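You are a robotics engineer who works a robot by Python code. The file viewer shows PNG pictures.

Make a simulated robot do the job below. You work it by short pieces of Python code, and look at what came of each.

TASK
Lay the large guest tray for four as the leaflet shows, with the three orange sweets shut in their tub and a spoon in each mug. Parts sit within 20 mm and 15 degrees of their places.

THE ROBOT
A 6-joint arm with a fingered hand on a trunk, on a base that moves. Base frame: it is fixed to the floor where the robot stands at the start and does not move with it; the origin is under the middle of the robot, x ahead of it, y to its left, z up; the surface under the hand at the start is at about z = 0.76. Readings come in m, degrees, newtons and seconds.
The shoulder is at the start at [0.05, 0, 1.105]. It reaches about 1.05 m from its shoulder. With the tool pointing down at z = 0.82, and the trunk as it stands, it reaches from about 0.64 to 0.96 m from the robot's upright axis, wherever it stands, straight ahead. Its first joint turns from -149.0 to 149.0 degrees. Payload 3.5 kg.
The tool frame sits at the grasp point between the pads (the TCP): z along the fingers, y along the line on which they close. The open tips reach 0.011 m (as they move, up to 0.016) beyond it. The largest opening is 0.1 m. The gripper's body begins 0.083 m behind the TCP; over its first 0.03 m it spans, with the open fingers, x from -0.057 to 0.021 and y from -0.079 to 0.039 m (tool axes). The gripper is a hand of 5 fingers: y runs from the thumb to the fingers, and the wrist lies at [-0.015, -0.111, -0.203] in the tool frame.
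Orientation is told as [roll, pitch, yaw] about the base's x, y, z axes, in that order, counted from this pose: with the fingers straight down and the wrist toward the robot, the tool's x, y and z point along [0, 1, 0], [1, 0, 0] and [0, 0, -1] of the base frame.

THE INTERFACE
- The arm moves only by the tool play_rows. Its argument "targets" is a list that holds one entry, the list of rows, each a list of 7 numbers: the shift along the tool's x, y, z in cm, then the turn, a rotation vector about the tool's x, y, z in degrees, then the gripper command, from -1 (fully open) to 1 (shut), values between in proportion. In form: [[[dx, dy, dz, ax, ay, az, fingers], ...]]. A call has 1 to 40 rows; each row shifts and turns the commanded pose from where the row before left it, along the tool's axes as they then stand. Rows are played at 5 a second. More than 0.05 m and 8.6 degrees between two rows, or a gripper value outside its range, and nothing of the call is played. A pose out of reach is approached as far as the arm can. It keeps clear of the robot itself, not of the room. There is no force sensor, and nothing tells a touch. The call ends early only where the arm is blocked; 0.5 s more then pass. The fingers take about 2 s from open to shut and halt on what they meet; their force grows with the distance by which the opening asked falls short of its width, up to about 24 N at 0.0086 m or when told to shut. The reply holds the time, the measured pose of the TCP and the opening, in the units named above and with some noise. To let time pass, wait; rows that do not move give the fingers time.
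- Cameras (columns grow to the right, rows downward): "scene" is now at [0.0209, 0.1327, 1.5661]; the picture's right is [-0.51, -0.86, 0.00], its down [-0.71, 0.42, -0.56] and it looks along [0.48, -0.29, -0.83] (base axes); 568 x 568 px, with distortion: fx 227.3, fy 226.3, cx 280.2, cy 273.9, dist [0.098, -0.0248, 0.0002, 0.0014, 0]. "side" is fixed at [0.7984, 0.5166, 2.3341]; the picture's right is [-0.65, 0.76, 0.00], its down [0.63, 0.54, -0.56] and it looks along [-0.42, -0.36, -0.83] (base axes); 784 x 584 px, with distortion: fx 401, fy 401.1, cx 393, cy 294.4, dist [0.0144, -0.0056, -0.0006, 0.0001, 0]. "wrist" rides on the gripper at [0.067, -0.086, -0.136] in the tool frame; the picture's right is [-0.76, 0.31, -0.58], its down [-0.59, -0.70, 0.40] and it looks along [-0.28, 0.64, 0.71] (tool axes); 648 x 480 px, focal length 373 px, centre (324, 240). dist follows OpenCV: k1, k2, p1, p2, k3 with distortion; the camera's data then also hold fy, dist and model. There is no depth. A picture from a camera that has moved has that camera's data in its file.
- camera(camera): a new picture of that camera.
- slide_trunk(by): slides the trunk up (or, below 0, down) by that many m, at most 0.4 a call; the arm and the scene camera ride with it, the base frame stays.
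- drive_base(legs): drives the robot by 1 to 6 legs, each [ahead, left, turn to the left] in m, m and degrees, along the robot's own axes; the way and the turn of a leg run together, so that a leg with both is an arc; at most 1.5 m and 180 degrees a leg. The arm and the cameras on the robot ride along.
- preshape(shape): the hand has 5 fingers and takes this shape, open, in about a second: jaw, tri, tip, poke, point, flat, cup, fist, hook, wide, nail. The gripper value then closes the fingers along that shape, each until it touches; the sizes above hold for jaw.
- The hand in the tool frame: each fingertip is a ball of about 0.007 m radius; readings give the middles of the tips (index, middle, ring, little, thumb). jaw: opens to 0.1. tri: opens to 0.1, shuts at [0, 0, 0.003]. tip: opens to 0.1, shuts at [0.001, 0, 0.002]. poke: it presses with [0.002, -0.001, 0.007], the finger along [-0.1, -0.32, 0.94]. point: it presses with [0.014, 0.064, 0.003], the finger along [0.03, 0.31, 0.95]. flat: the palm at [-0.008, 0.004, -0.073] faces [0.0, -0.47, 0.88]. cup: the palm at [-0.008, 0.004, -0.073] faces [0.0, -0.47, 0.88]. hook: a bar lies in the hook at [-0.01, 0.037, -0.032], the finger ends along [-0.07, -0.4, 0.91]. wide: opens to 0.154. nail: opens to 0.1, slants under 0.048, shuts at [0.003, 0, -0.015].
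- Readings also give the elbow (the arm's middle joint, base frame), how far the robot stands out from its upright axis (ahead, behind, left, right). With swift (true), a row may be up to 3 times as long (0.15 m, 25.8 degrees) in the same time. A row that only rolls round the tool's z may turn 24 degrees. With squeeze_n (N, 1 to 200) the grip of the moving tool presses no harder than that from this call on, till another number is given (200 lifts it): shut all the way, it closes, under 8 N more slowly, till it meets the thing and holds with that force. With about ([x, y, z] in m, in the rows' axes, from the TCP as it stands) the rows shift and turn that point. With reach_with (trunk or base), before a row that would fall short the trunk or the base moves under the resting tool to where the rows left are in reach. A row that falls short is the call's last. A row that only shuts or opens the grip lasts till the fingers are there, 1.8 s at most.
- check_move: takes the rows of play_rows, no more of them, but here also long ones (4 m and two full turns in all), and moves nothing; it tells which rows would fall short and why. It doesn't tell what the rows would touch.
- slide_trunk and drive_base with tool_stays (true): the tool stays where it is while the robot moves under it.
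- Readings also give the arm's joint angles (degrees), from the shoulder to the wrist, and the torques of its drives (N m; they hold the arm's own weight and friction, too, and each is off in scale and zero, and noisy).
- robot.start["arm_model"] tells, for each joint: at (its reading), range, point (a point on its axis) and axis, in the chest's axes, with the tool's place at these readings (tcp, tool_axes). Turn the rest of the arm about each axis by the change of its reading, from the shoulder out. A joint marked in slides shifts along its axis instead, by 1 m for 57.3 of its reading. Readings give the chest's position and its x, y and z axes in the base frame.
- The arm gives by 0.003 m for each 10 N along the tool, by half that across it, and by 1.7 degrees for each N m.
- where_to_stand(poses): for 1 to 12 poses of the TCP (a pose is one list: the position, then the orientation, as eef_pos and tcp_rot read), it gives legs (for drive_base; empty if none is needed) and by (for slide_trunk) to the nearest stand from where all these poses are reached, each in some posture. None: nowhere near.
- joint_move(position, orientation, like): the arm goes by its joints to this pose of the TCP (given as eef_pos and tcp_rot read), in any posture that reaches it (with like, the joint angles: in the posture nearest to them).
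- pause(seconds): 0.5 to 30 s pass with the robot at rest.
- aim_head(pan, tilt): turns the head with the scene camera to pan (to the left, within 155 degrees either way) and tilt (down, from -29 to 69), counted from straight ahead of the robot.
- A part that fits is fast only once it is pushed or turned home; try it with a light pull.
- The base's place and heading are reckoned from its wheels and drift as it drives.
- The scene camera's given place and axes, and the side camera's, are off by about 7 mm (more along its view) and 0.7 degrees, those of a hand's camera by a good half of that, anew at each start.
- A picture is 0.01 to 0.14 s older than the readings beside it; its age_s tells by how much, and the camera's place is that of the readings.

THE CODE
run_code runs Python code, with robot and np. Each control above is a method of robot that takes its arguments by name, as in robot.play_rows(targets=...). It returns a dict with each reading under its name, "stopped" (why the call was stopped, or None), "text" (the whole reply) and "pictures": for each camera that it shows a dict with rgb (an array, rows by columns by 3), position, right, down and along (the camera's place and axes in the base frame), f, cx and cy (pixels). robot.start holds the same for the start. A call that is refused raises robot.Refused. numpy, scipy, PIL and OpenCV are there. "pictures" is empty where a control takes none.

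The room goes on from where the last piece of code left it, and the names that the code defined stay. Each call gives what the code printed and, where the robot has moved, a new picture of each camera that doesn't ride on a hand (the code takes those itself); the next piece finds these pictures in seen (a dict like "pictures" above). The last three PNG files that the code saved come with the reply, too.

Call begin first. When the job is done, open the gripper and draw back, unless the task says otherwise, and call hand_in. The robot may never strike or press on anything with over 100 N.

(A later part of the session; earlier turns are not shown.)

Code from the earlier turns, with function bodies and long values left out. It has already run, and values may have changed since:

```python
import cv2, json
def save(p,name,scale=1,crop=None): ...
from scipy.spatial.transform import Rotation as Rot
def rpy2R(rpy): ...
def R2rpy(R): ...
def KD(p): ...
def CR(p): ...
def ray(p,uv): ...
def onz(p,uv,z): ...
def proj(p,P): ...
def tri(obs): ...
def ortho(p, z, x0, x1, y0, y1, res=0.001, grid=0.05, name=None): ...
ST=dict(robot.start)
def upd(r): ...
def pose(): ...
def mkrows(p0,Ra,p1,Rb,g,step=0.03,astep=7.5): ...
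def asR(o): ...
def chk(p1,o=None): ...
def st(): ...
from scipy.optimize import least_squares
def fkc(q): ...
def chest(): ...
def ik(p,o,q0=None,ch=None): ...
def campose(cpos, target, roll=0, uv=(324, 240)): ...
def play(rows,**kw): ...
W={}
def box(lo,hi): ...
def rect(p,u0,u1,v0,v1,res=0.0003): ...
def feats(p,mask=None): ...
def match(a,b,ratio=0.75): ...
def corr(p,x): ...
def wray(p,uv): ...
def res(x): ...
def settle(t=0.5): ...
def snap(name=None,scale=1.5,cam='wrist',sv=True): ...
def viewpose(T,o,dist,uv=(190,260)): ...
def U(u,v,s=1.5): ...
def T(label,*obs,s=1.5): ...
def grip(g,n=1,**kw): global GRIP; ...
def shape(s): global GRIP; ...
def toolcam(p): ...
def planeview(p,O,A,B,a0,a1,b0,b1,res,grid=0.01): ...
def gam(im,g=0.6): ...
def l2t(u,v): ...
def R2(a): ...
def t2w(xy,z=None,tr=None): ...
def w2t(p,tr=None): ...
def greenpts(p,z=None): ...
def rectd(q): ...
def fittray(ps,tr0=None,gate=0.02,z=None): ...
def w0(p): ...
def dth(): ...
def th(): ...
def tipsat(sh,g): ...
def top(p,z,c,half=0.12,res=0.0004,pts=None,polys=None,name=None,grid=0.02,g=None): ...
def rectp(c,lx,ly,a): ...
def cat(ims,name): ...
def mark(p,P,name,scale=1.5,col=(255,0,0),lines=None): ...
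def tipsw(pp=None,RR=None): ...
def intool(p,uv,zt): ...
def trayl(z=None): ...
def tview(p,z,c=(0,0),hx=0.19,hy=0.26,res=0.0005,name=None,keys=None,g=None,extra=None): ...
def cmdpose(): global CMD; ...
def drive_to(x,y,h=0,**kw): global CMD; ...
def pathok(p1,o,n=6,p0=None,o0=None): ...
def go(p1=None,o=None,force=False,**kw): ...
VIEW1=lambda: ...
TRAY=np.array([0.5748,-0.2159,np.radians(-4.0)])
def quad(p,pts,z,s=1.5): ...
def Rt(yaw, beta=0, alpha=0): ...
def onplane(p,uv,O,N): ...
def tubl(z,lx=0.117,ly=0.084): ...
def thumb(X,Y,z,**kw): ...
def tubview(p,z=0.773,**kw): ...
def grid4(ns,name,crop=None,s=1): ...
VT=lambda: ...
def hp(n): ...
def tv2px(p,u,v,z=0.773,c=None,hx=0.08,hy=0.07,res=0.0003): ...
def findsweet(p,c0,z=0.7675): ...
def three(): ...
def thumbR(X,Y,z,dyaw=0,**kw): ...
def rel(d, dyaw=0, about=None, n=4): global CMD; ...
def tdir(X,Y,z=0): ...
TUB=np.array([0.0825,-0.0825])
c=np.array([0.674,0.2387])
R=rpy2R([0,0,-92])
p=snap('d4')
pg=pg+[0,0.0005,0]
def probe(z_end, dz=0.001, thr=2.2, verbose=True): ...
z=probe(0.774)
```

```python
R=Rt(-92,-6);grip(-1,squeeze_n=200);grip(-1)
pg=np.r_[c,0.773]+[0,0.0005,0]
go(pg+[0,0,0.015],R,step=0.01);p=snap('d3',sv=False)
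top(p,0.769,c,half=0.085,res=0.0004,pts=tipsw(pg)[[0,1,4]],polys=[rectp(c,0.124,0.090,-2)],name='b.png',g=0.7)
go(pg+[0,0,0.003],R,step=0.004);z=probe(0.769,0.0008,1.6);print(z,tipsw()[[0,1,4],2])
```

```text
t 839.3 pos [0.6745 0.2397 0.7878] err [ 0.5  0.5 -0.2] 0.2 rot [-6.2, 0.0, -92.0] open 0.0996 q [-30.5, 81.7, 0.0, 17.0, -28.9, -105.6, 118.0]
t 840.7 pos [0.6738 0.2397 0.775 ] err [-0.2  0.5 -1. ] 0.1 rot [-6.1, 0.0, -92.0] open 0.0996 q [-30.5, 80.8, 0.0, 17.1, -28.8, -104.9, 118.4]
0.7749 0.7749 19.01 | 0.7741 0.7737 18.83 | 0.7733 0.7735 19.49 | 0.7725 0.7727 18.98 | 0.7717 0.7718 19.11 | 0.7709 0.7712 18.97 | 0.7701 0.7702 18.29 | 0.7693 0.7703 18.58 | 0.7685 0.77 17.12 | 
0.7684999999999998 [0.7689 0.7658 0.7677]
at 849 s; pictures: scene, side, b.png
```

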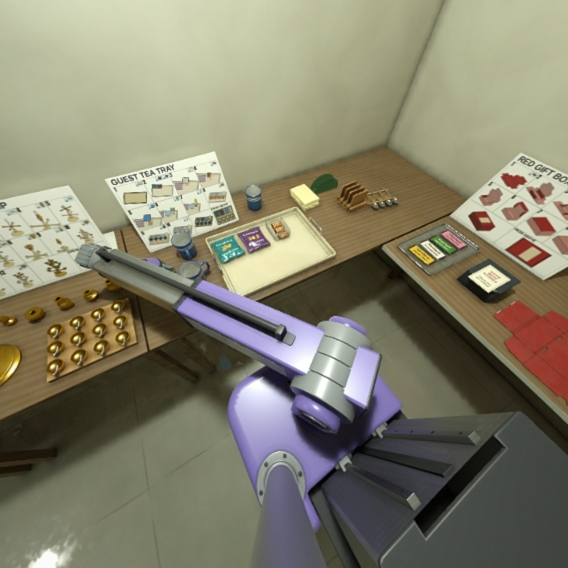

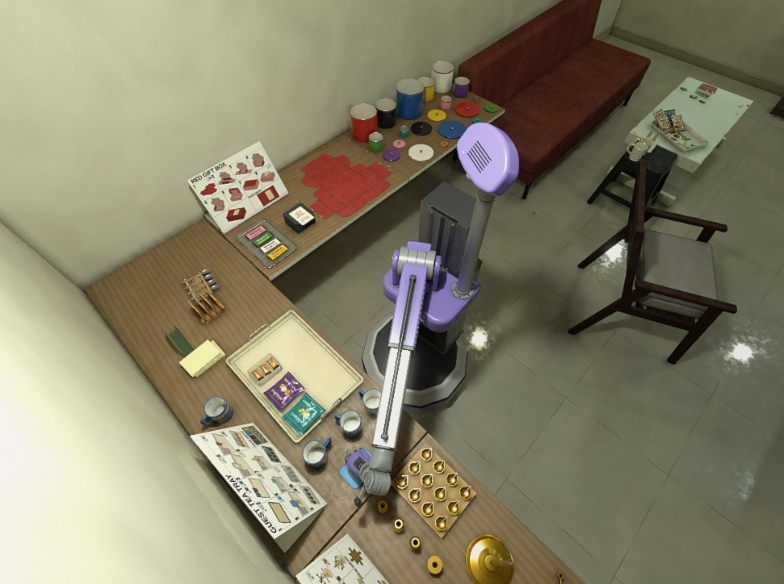

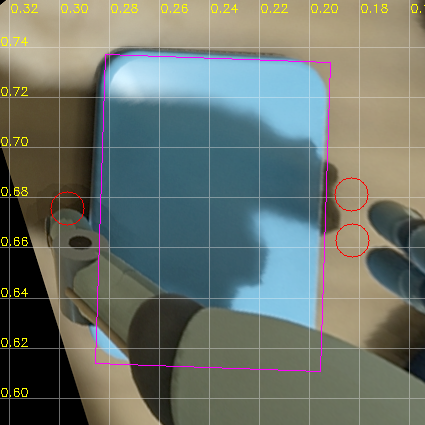

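```python
rel([0,0.001,0.0023],n=1);st();zg=cmdpose()[0][2]
grip(1,squeeze_n=6);print(ST['opening'],ST['fingertips']);grip(1);print(ST['opening'],ST['fingertips']);snap('y1',sv=False)
rel([0,0,0.012],n=5);snap('y2',sv=False);print(ST['opening'],ST['fingertips'])
settle(6);snap('y3',sv=False);settle(8);snap('y4',sv=False);print(ST['opening'],ST['fingertips'])
grid4(['y1','y2','y3','y4'],'a.png',(130,150,470,480),1.6)
```

```text
t 850.4 pos [0.6751, 0.2396, 0.7709] rot [-6.1, 0.0, -91.8] open 0.0999 q [-30.5, 80.5, 0.0, 17.2, -28.7, -104.6, 118.6] base [-0.034, -0.0362, -1.0] trunk [-0.6, 0.11]
0.0884 [[0.0088, 0.0466, 0.0032], [-0.0087, 0.0482, 0.0039], [-0.0231, -0.019, -0.0484], [-0.0305, -0.0183, -0.0583], [0.0003, -0.0537, 0.003]]
0.0816 [[0.009, 0.0471, 0.0024], [-0.0087, 0.0482, 0.0039], [-0.0233, -0.0199, -0.0546], [-0.0319, -0.0175, -0.0622], [0.0003, -0.0537, 0.003]]
0.0825 [[0.0093, 0.0477, 0.0016], [-0.0087, 0.0482, 0.0039], [-0.0229, -0.0196, -0.0551], [-0.0326, -0.0172, -0.0624], [0.0016, -0.0534, 0.0036]]
0.0839 [[0.0085, 0.0463, 0.0033], [-0.0087, 0.0482, 0.0039], [-0.0229, -0.0196, -0.0551], [-0.0326, -0.0172, -0.0624], [0.0003, -0.0541, 0.0031]]
at 869 s; pictures: scene, side, a.png
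```

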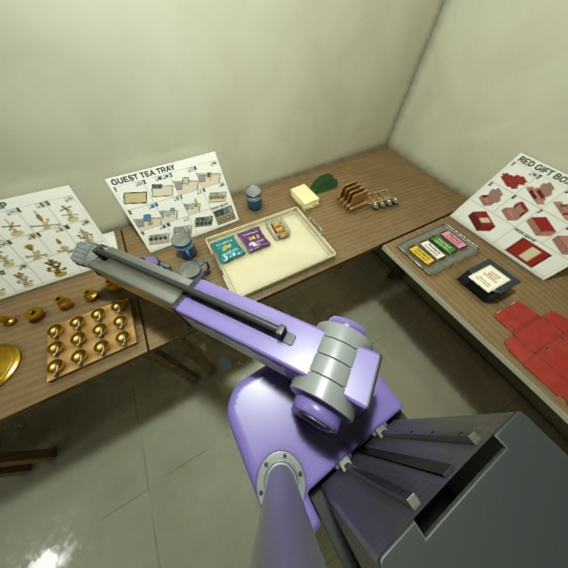

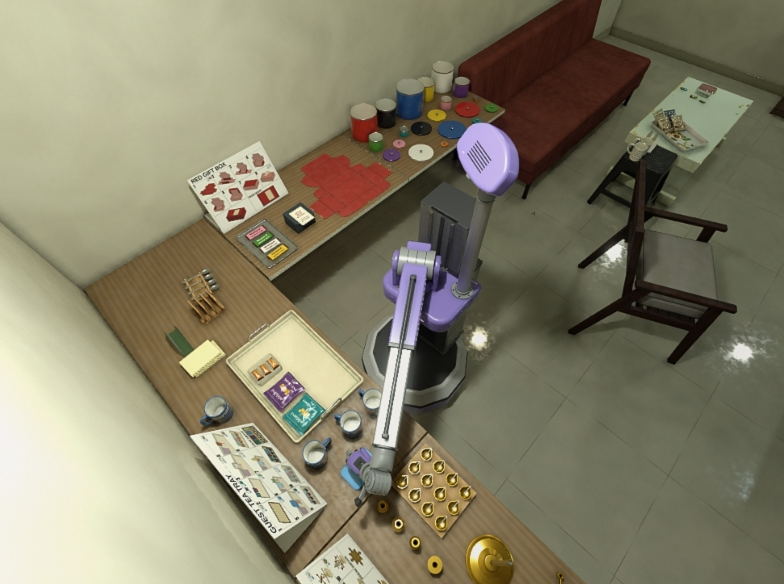

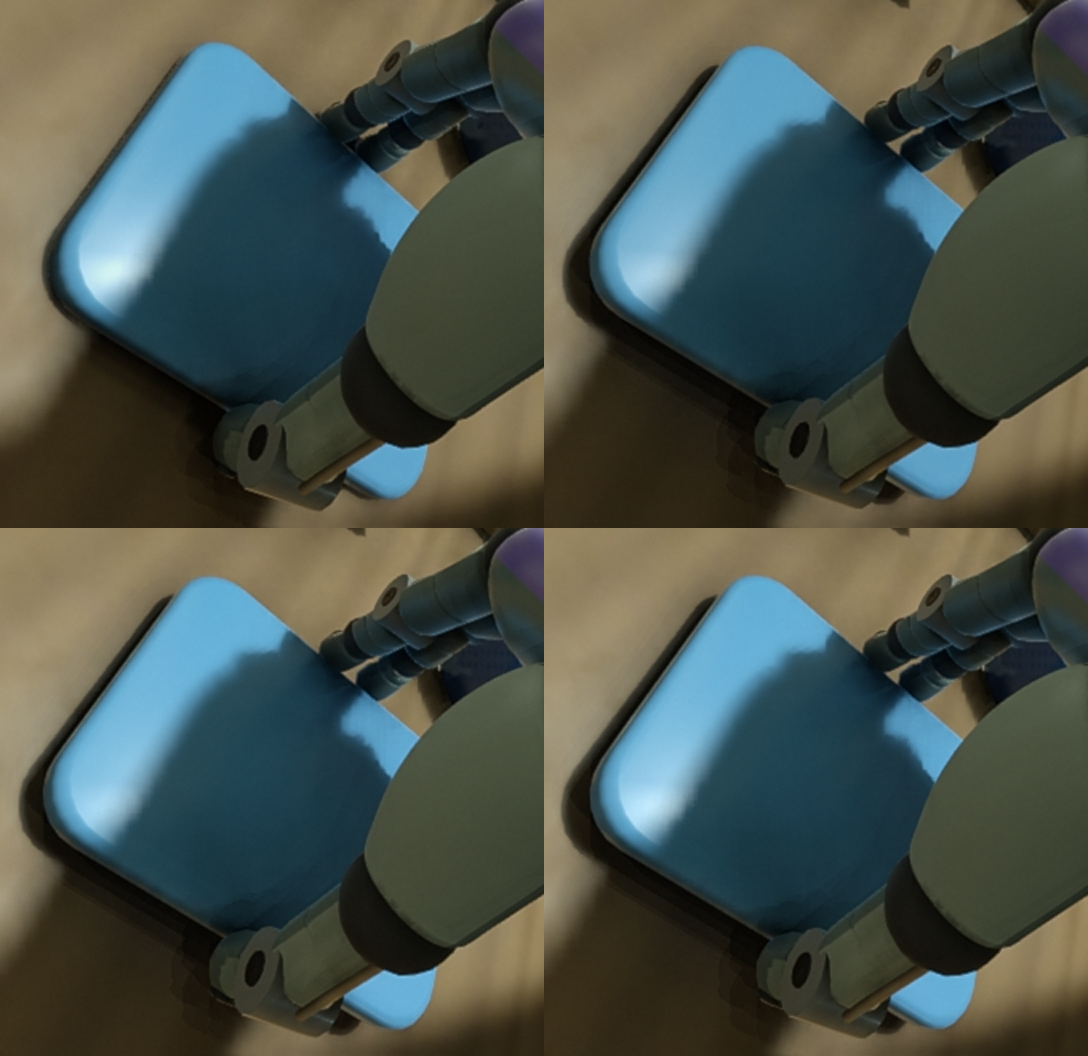

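```python
p0,_=cmdpose()
go(p0+[0,0,0.10],R,step=0.012);snap('y5',sv=False)
Rp=Rt(-90+th()-1.5,-6);pp=t2w(TUB+[0,-0.003],0.815)
go(pp+[0,0,0.07],Rp,step=0.018);go(pp+[0,0,0.025],Rp,step=0.012);p=snap('d5');print(ST['opening'],ST['fingertips'])
def rrect(c,lx,ly,r,a,n=6):
    P=[]
    for k,(sx,sy) in enumerate([(1,1),(-1,1),(-1,-1),(1,-1)]):
        for t in np.linspace(0,np.pi/2,n)+k*np.pi/2: P.append([sx*(lx/2-r)+r*np.cos(t),sy*(ly/2-r)+r*np.sin(t)])
    return np.array(P)@R2(np.radians(a)).T+np.array(c[:2])
pc,_=pose();cl=w2t(pc)+[0,0.003]
tview(p,pc[2]-0.002,c=cl,hx=0.08,hy=0.07,res=0.00025,keys=['c1'],extra=[rrect(cl,0.124,0.09,0.014,-1.5)],g=0.8,name='b.png');fittray(p);print(cl)
```

```text
t 872.1 pos [0.6726 0.2403 0.8827] err [-1.3 -0.  -0.1] 0.2 rot [-6.1, 0.0, -91.8] open 0.084 q [-30.6, 88.7, 0.0, 16.5, -30.0, -111.8, 114.4]
t 879.9 pos [ 0.6521 -0.309   0.8852] err [ 1.  -2.1  0.2] 0.3 rot [-6.0, -0.2, -95.3] open 0.0837 q [13.5, 88.7, 0.0, 10.9, -37.6, -88.4, 80.3]
t 881.6 pos [ 0.6523 -0.3059  0.8397] err [ 1.2  1.  -0.3] 0.3 rot [-6.0, -0.2, -95.3] open 0.0837 q [13.4, 84.8, 0.0, 11.0, -37.7, -85.4, 82.8]
0.0837 [[0.0085, 0.0463, 0.0033], [-0.0087, 0.0482, 0.0039], [-0.0229, -0.0196, -0.0551], [-0.0326, -0.0172, -0.0624], [0.0011, -0.0543, 0.0035]]
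tray [ 0.5753 -0.2186] -3.91 n back/front/left/right 946 70 0 275 rms 0.87
[ 0.0836 -0.0814]
at 882 s; pictures: scene, side, d5.png, b.png
```

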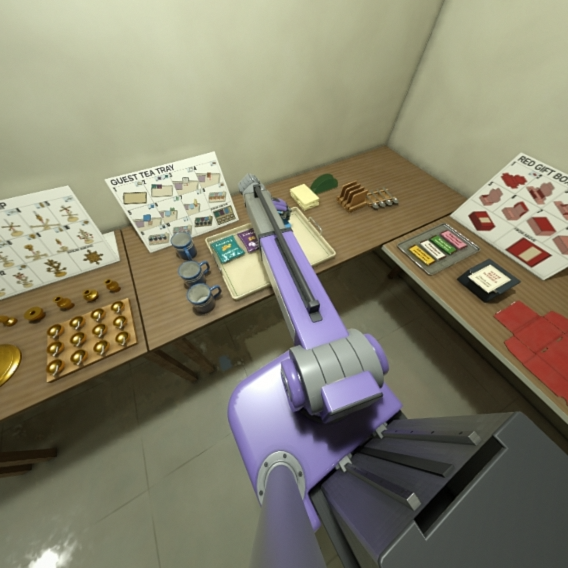

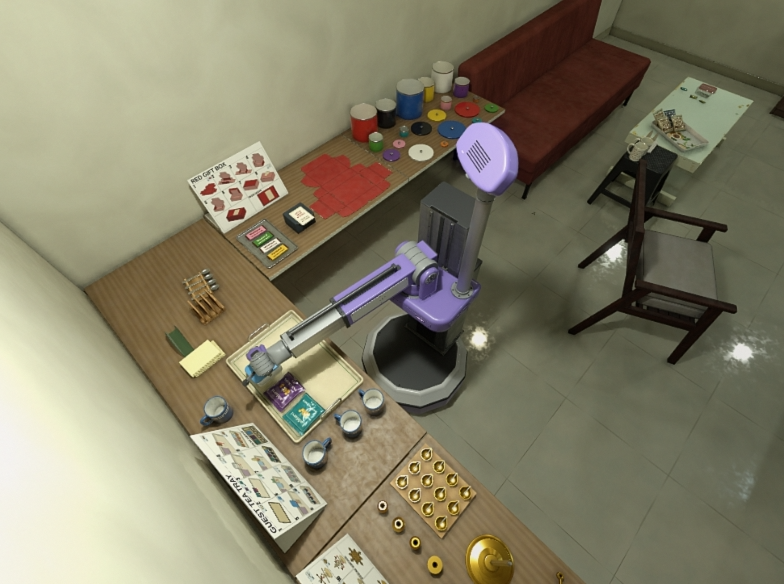

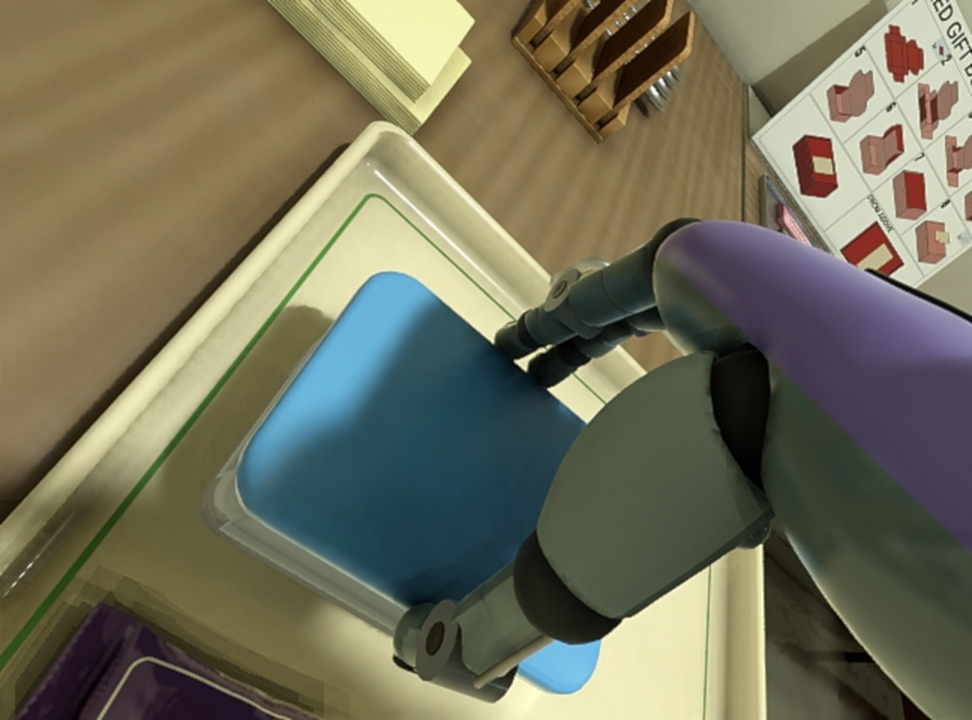

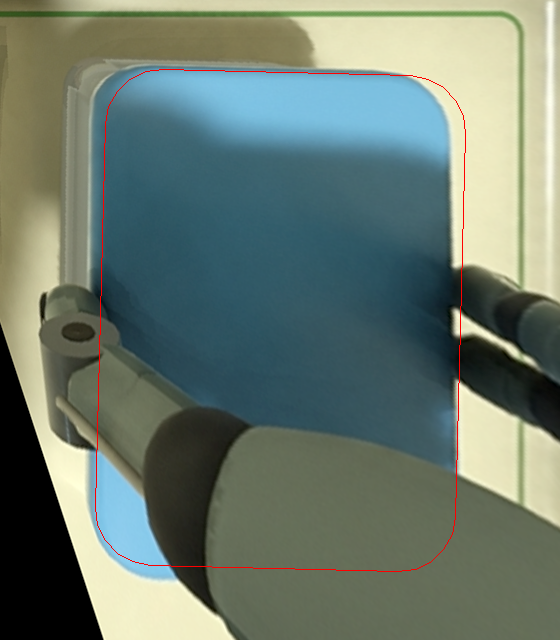

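```python
from scipy.spatial import ConvexHull
def bluecontour(p):
    im=p['rgb'].astype(np.float32);ch=(im[...,2]-im[...,0])/(im[...,2]+im[...,0]+8)
    m=((ch>0.13)&(im[...,1]>im[...,0]*1.25)&(im[...,2]>im[...,1])).astype(np.uint8);m=cv2.morphologyEx(m,cv2.MORPH_OPEN,np.ones((9,9),np.uint8))
    cs,_=cv2.findContours(m,cv2.RETR_EXTERNAL,cv2.CHAIN_APPROX_NONE);return max(cs,key=cv2.contourArea)[:,0,:].astype(float)
def hulld(Q,C):
    eq=ConvexHull(Q).equations;return (C@eq[:,:2].T+eq[:,2]).max(1)
def pw(p,P):
    c=(P-p['position'])@CR(p);return np.c_[c[:,0]/c[:,2]*373+324,c[:,1]/c[:,2]*373+240]
def lidmodel(lx,ly,r):
    L=[]
    for z,s_ in((0,0.0015),(-0.0015,0),(-0.009,0)):
        q=rrect([0,0],lx-2*s_,ly-2*s_,r-s_,0,8);L.append(np.c_[q,np.full(len(q),z)])
    return np.vstack(L)
def fitsil(p,C,M,c0,R0_,prior=(0.004,0.004,0.002,0.08,0.08,0.08),gates=(12,5,2.5,2)):
    x=np.zeros(6)
    f=lambda x,C:hulld(pw(p,M@(Rot.from_rotvec(x[3:]).as_matrix()@R0_).T+c0+x[:3]),C)
    for g in gates:
        k=np.abs(f(x,C))<g
        x=least_squares(lambda x:np.r_[f(x,C[k])/1.0*np.sqrt(60/max(k.sum(),60)),x/np.array(prior)],x,loss='soft_l1',x_scale=0.01).x
    return c0+x[:3],Rot.from_rotvec(x[3:]).as_matrix()@R0_,f(x,C[k]).std(),k.sum()
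# size from pictures on the table
ps=[W[n] for n in('d1','d2','d4')];Cs=[bluecontour(q) for q in ps]
def rs(x,ks=None):
    out=[]
    for i,(q,C) in enumerate(zip(ps,Cs)):
        M=lidmodel(*x[:3])@Rot.from_euler('z',x[3]).as_matrix().T+[0.674+x[4+2*i],0.239+x[5+2*i],0.7695]
        d=hulld(pw(q,M),C);out.append(d if ks is None else d[ks[i]])
    return out
x=np.array([0.124,0.09,0.014,-0.035,0,0,0,0,0,0])
for g in(8,3,2):
    ks=[np.abs(d)<g for d in rs(x)];x=least_squares(lambda x:np.concatenate(rs(x,ks)),x,loss='soft_l1',x_scale=0.01).x
print(x);LM=lidmodel(*x[:3])
def lidpose(p):
    pc=np.array(p['st']['eef_pos']);Rc=rpy2R(p['st']['tcp_rot']);yaw=p['st']['tcp_rot'][2]+90
    c_,R_,e,n=fitsil(p,bluecontour(p),LM,pc+Rc@[0,-0.003,0.002],Rot.from_euler('z',yaw,degrees=True).as_matrix())
    print('lid in tool',Rc.T@(c_-pc),'rpy',Rot.from_matrix(R_).as_euler('xyz',degrees=True).round(1),'tray',w2t(c_),c_[2].round(4),e.round(2),n);return c_,R_
for n in('y1','y4','y5','d5'): cL,RL=lidpose(W[n])
```

```text
[ 0.1239  0.0898  0.0151 -0.0441 -0.0022 -0.0005  0.0011 -0.0011  0.0009 -0.0007]
lid in tool [-0.0007 -0.0022  0.0061] rpy [-2.6 -0.5 -1. ] tray [0.0661 0.4642] 0.7651 0.71 391
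lid in tool [ 0.0004 -0.0019  0.0076] rpy [-2.8  1.5 -1.2] tray [0.066  0.4649] 0.775 0.65 394
lid in tool [ 0.0005 -0.0014  0.0099] rpy [-4.8  2.1 -1.3] tray [0.0651 0.4633] 0.8728 0.69 378
lid in tool [-0.0007 -0.0001  0.0089] rpy [-3.6  2.4 -4.9] tray [ 0.082  -0.0843] 0.831 0.67 411
at 882 s; pictures: none, as the robot has not moved
```

```python
TUB=np.array([0.082,-0.0832]);LO=np.array([0.0003,-0.0035,0.004])
Rp=Rt(-90+th()-1.7,-3)
go(t2w(TUB,0.825)-Rp@LO,Rp,step=0.006);p=snap('d6');tr=fittray(p);pc,Rc=pose();print(w2t(pc+Rc@LO,tr));lidpose(p)
def tview2(p,z,tr,**kw):
    global TRAY
    t=TRAY;TRAY=tr;im=tview(p,z,**kw);TRAY=t;return im
cat([tview2(p,z,tr,c=TUB,hx=0.08,hy=0.07,res=0.00025,keys=['c1'],extra=[rrect(TUB,*s_,-1.5)],g=0.8) for z,s_ in((0.825,(0.124,0.09,0.015)),(0.81,(0.116,0.082,0.012)))],'b.png')
```

```text
t 882.9 pos [ 0.6516 -0.3079  0.8304] err [1.2 0.2 1.4] 0.3 rot [-3.3, 0.0, -95.7] open 0.0837 q [13.7, 83.9, 0.0, 10.5, -37.3, -82.6, 85.1]
tray [ 0.5769 -0.2186] -3.86 n back/front/left/right 711 223 0 296 rms 0.85
[ 0.0808 -0.0806]
lid in tool [0.0002 0.0007 0.0127] rpy [-4.9 -0.9 -5. ] tray [ 0.0825 -0.0871] 0.8177 0.65 406
at 883 s; pictures: scene, side, d6.png, b.png
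```

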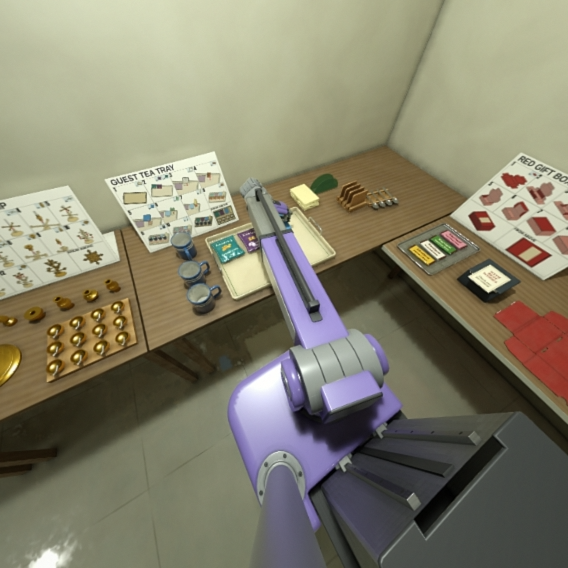

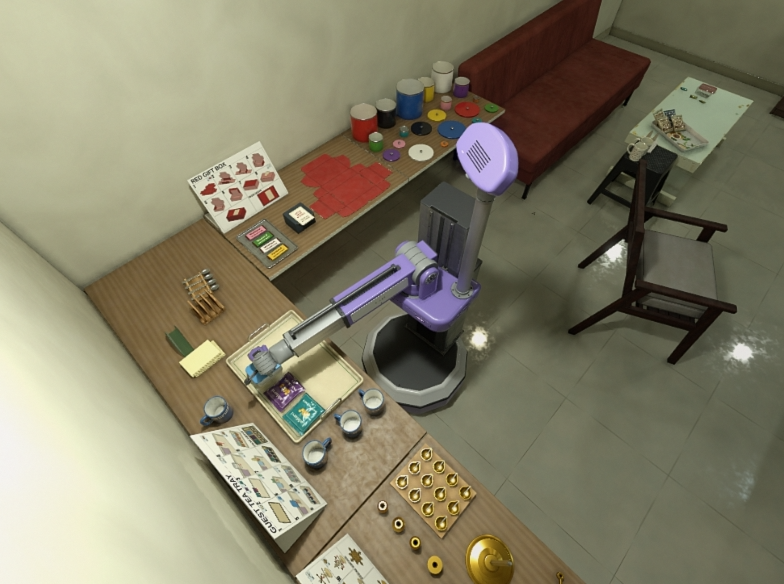

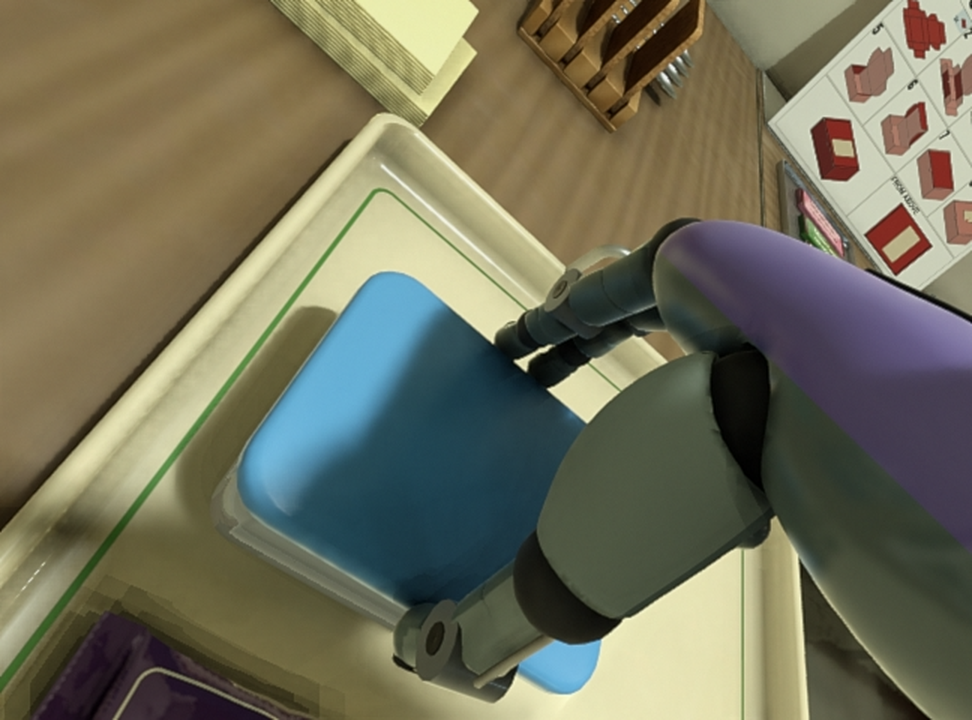

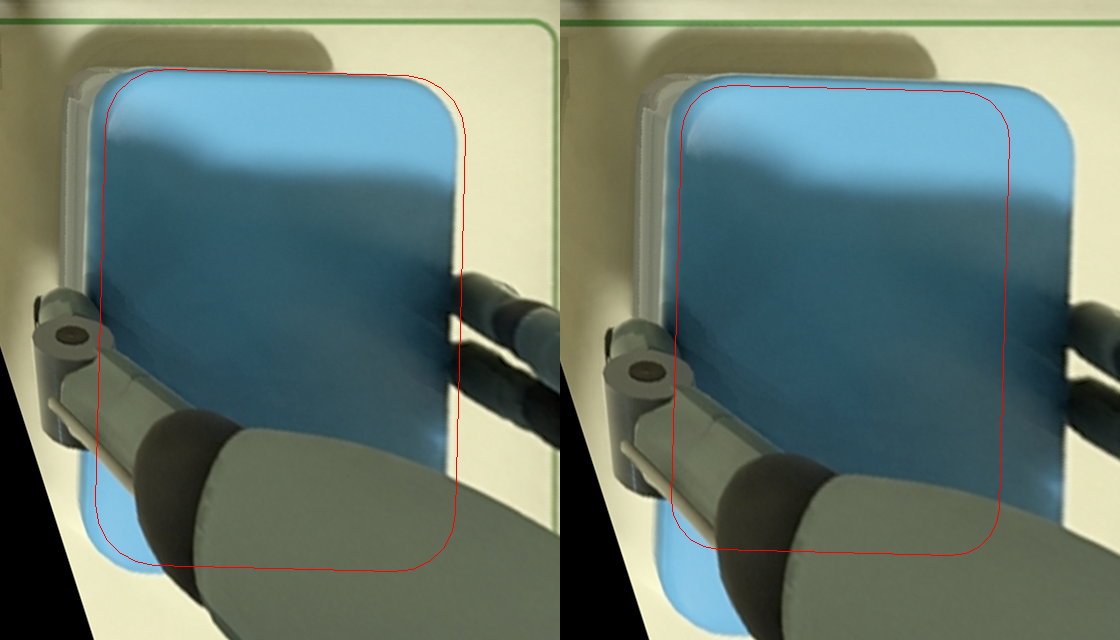

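```python
rel(tdir(0.0008,-0.0023),n=2);rel([0,0,-0.005],n=3);snap('x0',sv=False)
z=probe(0.8135,0.0015,1.8);p=snap('d7',sv=False);lidpose(p);print(ST['fingertips'],ST['eef_pos'])
grid4(['x0','d7'],'a.png',(110,150,470,480),1.6)
```

```text
0.8229 0.8225 16.23 | 0.8214 0.8218 15.02 | 0.8199 0.8213 14.45 | 0.8184 0.8215 13.69 | 0.8169 0.8205 12.49 | 
lid in tool [-0.0012  0.0013  0.0131] rpy [-2.3 -1.3 -4.9] tray [ 0.0811 -0.0889] 0.8075 0.71 411
[[0.0095, 0.0467, 0.0019], [-0.0087, 0.0482, 0.0039], [-0.0229, -0.0196, -0.0551], [-0.0326, -0.0172, -0.0624], [-0.0008, -0.0535, 0.0025]] [0.6515, -0.3092, 0.8205]
at 892 s; pictures: scene, side, a.png
```

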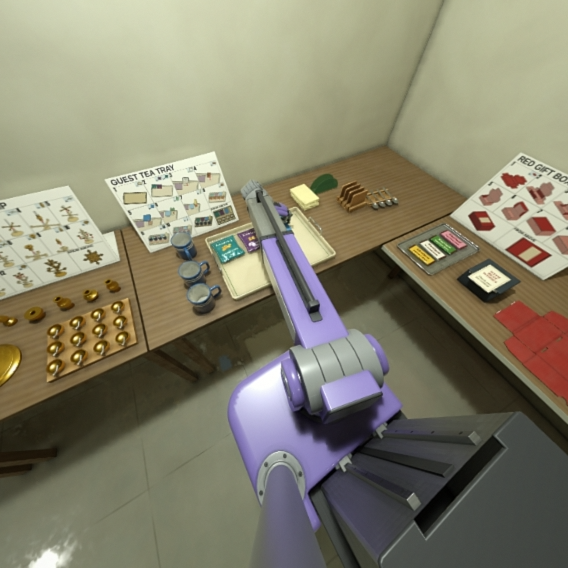

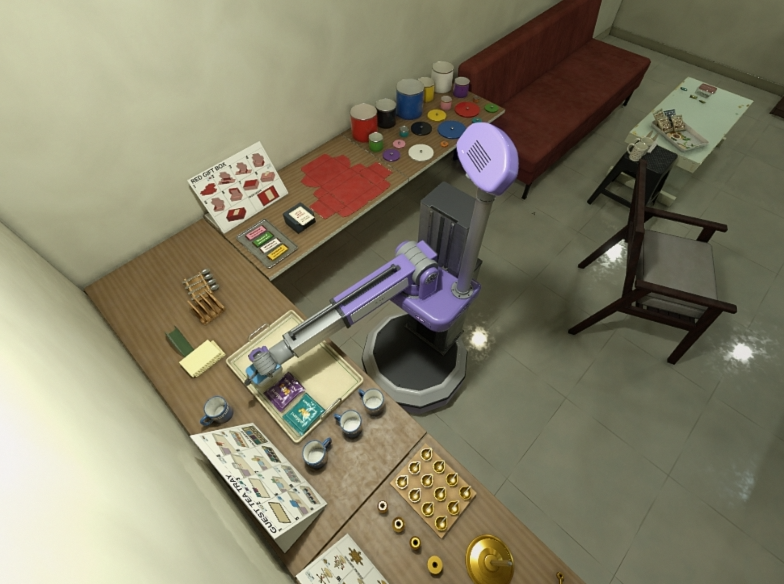

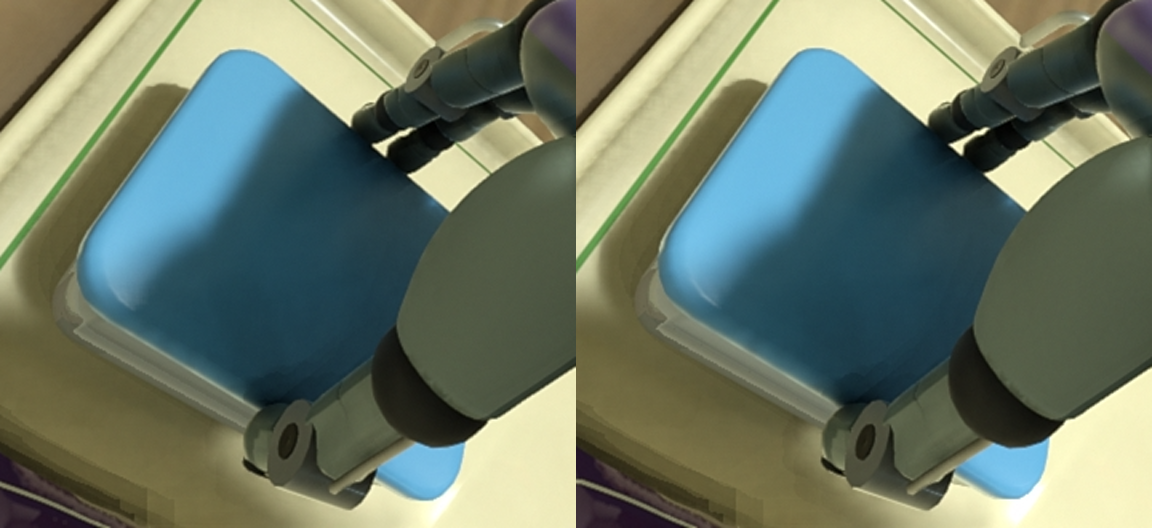

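```python
rel([0,0,0.004],n=2);grip(-1,squeeze_n=200);rel([0,0,0.05],n=5)
go(t2w([0.1,-0.11],0.89),[0,5,-85],quiet=True)
go(t2w([0.13,-0.11],0.88),[0,25,-70],quiet=True);snap('q0',sv=False)
VT();p=snap('q1',sv=False)
go(t2w([0.04,-0.12],0.87),[0,-10,-10],quiet=True);snap('q2')
ims=[]
for n in('q0','q1','q2'):
    tr=fittray(W[n]);ims.append(tview2(W[n],0.818,tr,c=TUB,hx=0.085,hy=0.065,res=0.0003,keys=['c1'],extra=[rrect(TUB,0.124,0.09,0.015,-1.5)]))
cat(ims,'b.png')
```

```text
t 901.5 pos [ 0.6467 -0.3302  0.9193] err [-0.2  1.  -0.7] 0.2 rot [0.1, 15.0, -50.1] open 0.0995 q [23.8, 93.6, 0.0, 9.1, -9.8, -73.8, 26.9]
tray [ 0.5764 -0.2181] -3.99 n back/front/left/right 1276 13 0 357 rms 0.73
tray [ 0.5751 -0.216 ] -4.06 n back/front/left/right 466 0 0 391 rms 0.75
tray [ 0.5755 -0.2173] -3.89 n back/front/left/right 206 0 0 219 rms 0.86
at 904 s; pictures: scene, side, q2.png, b.png
```

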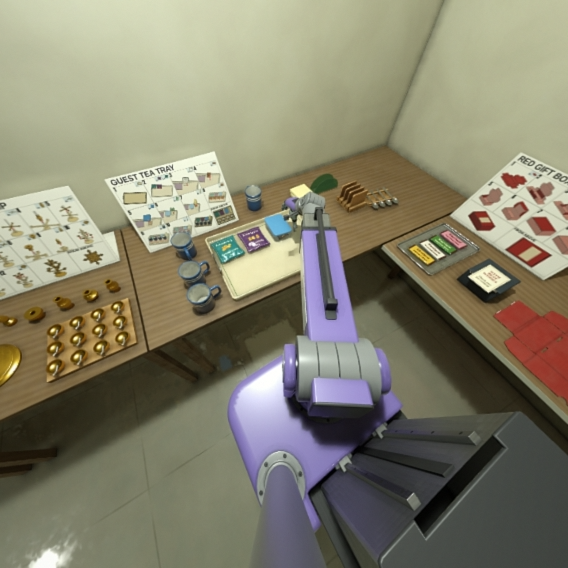

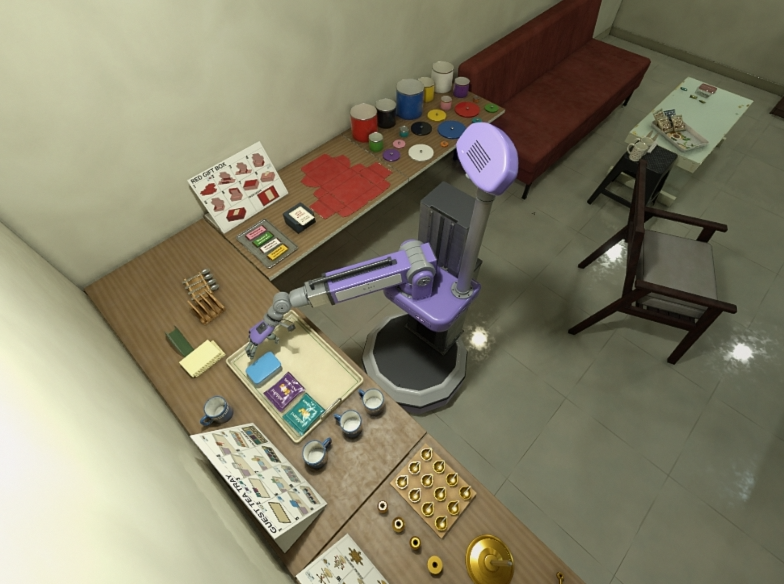

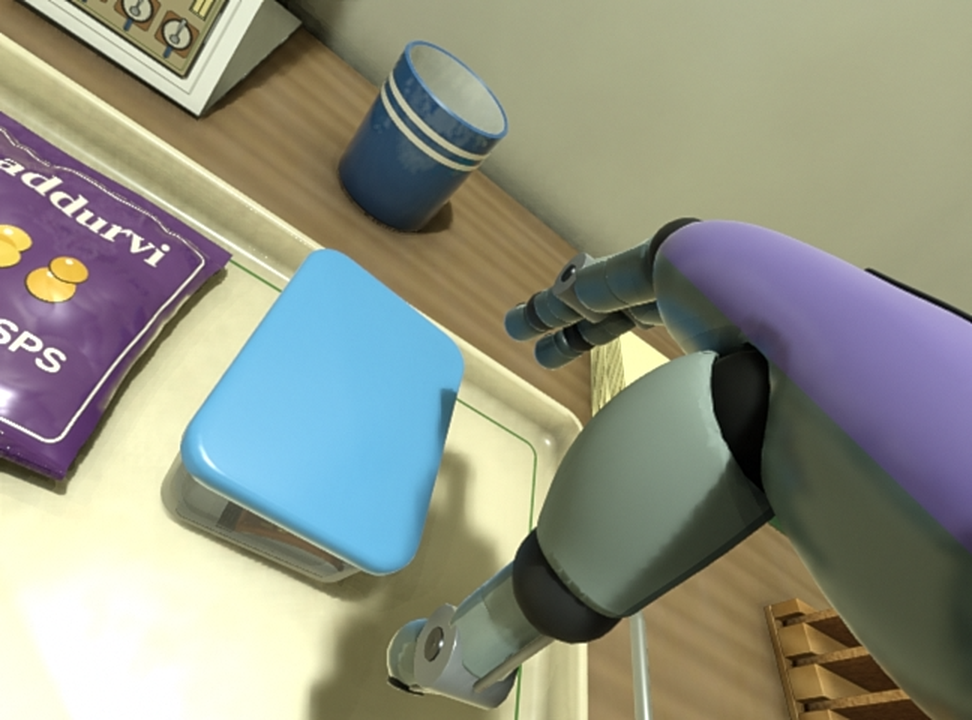

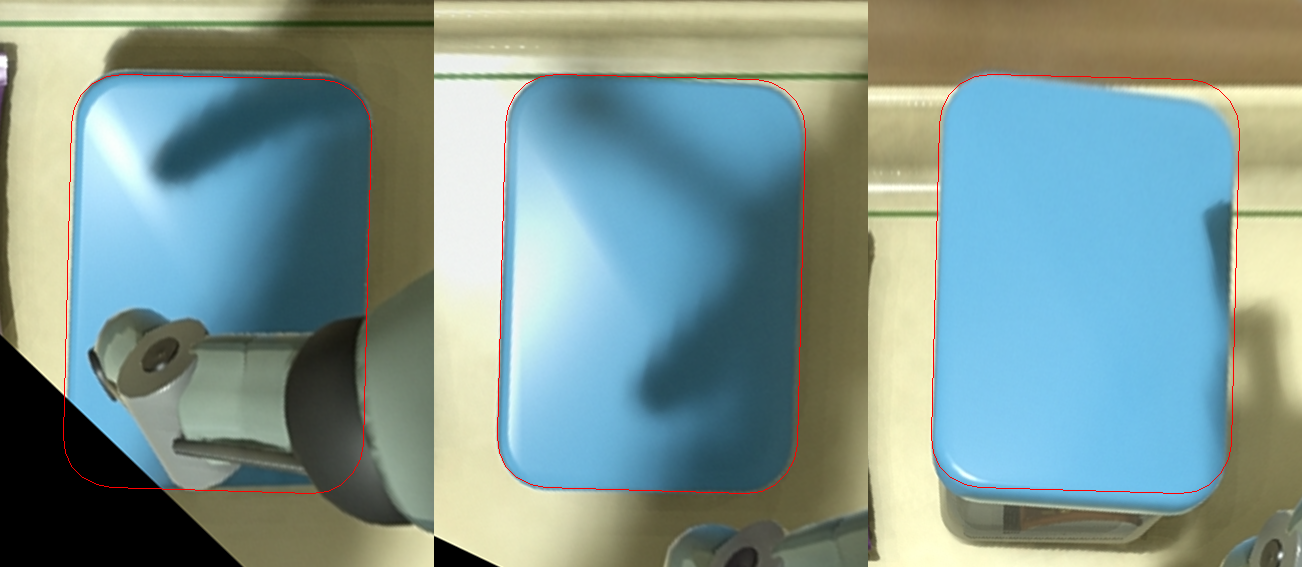

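```python
Rp=Rt(-90+th()-1.5,-3)
go(t2w(TUB+[0,-0.001],0.87),Rp,quiet=True);go(t2w(TUB+[0,-0.001],0.811),Rp,step=0.01);snap('x0',sv=False)
rel(tdir(0,0.006),n=4);snap('x1',sv=False);rel(tdir(0,0.002),n=2);snap('x2',sv=False);rel(tdir(0,0.002),n=2);snap('x3',sv=False)
grid4(['x0','x1','x2','x3'],'a.png',(110,150,470,480),1.4)
```

```text
t 909.3 pos [ 0.6499 -0.3055  0.8101] err [-0.8  0.1 -0.9] 0.1 rot [-3.1, 0.0, -95.4] open 0.0995 q [13.6, 82.2, 0.0, 10.6, -37.5, -81.1, 86.0]
at 914 s; pictures: scene, side, a.png
```

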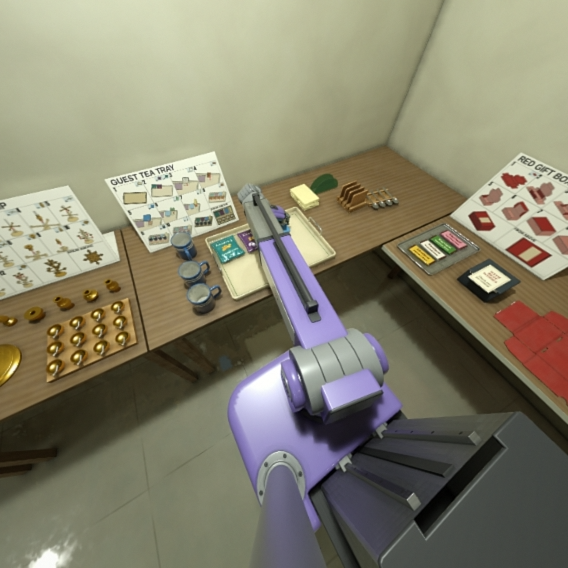

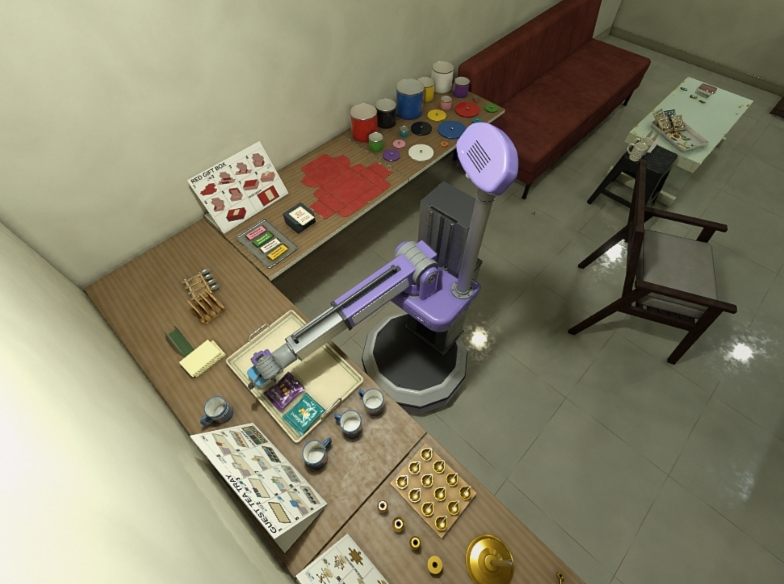

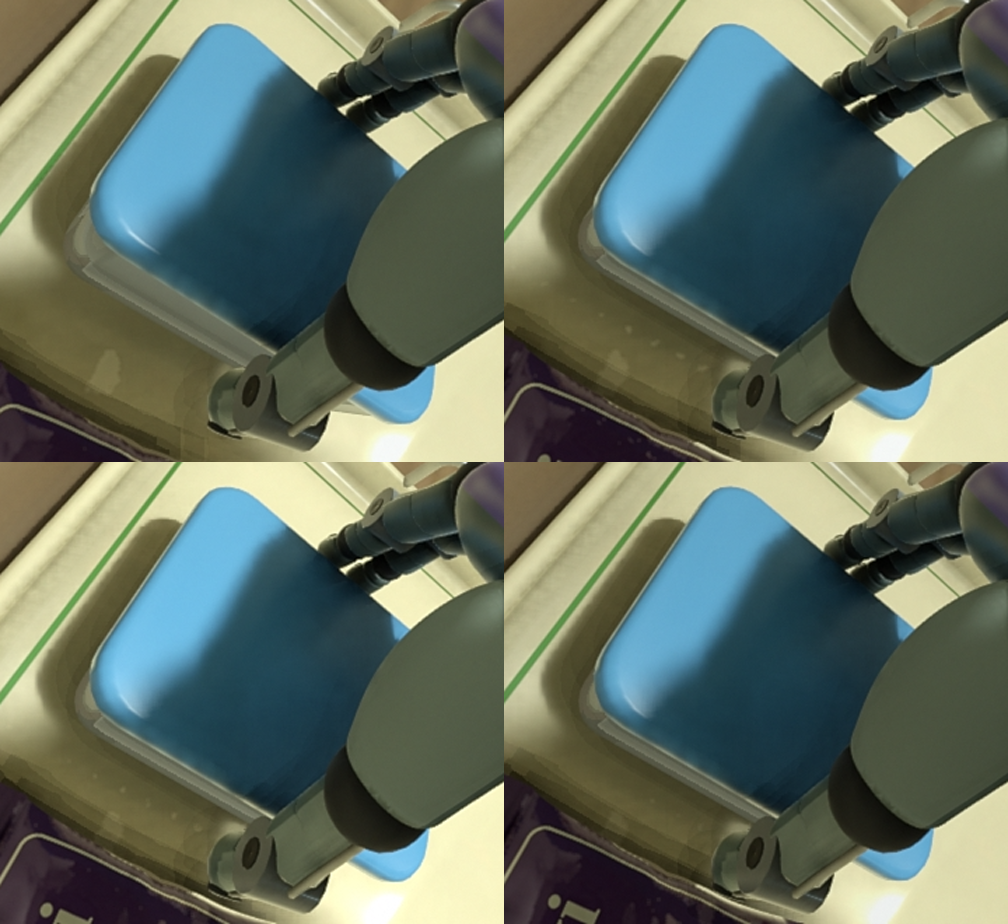

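```python
rel(tdir(0,-0.0155),n=8);rel(tdir(0,0.005),n=2);rel([0,0,0.04],n=4)
grip(1);grip(1)
TUB=np.array([0.082,-0.085]);go(t2w(TUB,0.828),Rp,step=0.01);print(ST['fingertips'])
z=probe(0.8135,0.0012,99);snap('x0',sv=False);print(ST['fingertips'])
```

```text
t 926.9 pos [ 0.6517 -0.3065  0.8292] err [ 1.  -0.1  1.2] 0.1 rot [-3.1, 0.0, -95.4] open 0.0002 q [13.6, 83.8, 0.0, 10.5, -37.3, -82.3, 85.0]
[[0.0094, 0.0099, 0.0029], [-0.0103, -0.0069, -0.0011], [-0.0236, -0.0191, -0.0543], [-0.0321, -0.0172, -0.0627], [0.0007, 0.0059, -0.0022]]
0.8272 0.8259 17.01 | 0.826 0.8257 15.67 | 0.8248 0.8257 15.95 | 0.8236 0.8256 14.14 | 0.8224 0.8254 11.54 | 0.8212 0.8254 10.94 | 0.82 0.8252 8.68 | 0.8188 0.824 7.25 | 0.8176 0.824 5.96 | 0.8164 0.8239 4.38 | 0.8152 0.8238 3.47 | 0.814 0.8249 1.13 | 0.8128 0.8249 -0.33 | 
[[0.009, 0.0094, 0.0027], [-0.0103, -0.0069, -0.0011], [-0.0236, -0.0191, -0.0543], [-0.0321, -0.0172, -0.0627], [0.0006, 0.0054, -0.001]]
at 939 s; pictures: scene, side
```

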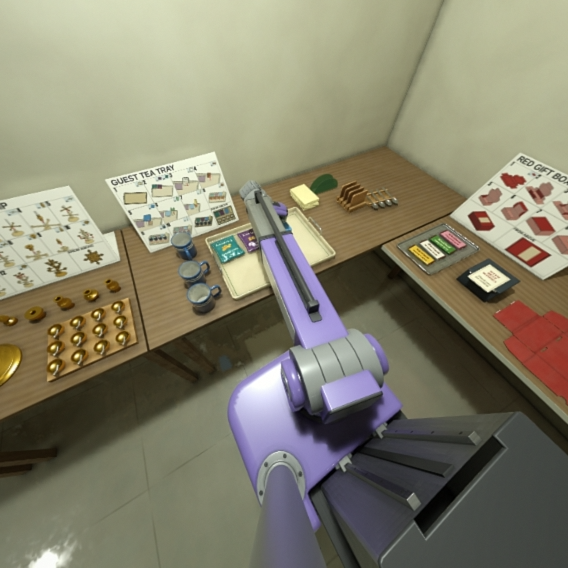

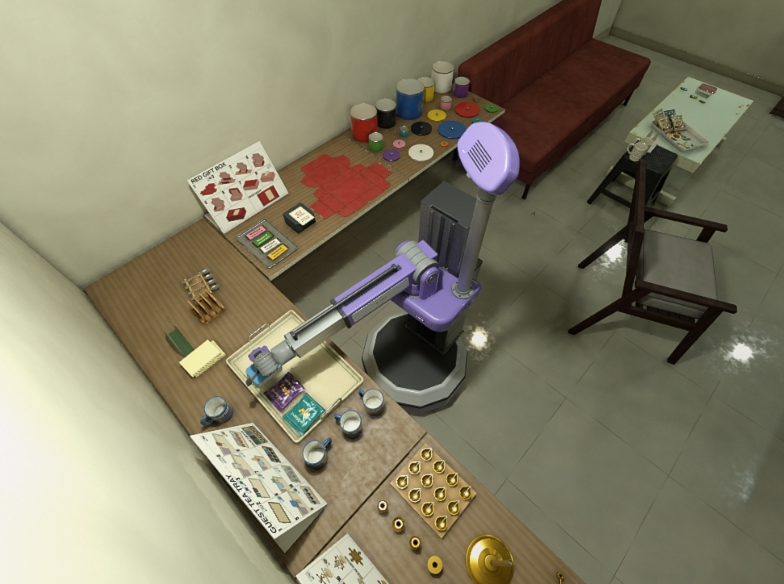

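```python
rel([0,0,0.014],n=5);CMD=None;rel([0,0,0.02],n=3);grip(-1);grip(-1)
go(t2w(TUB+[0,0.0],0.85),Rp,quiet=True);p=snap('x0',sv=False);tr=fittray(p)
tview2(p,0.815,tr,c=TUB,hx=0.085,hy=0.07,res=0.0003,keys=['c1'],extra=[rrect(TUB,0.124,0.09,0.015,-1.5)],name='b.png')
go(t2w(TUB+[0,0.0],0.8135),Rp,step=0.008);grip(1,squeeze_n=4);print(ST['opening'],ST['fingertips']);snap('x1',sv=False)
rel([0,0,0.003],n=3);snap('x2',sv=False);rel([0,0,0.002],n=2);snap('x3',sv=False)
grid4(['x1','x3'],'a.png',(110,150,470,480),1.7)
```

```text
tray [ 0.5751 -0.2165] -4.03 n back/front/left/right 1058 156 0 326 rms 0.87
t 948.0 pos [ 0.6505 -0.3066  0.8134] err [-0.2 -0.2 -0.1] 0.4 rot [-3.2, 0.0, -95.9] open 0.0997 q [13.7, 82.4, 0.0, 10.6, -37.5, -81.5, 86.1]
0.0877 [[0.0087, 0.0498, 0.0017], [-0.0095, 0.0494, 0.0037], [-0.023, -0.0192, -0.0481], [-0.0323, -0.0167, -0.0574], [0.0, -0.0527, 0.003]]
at 952 s; pictures: scene, side, b.png, a.png
```

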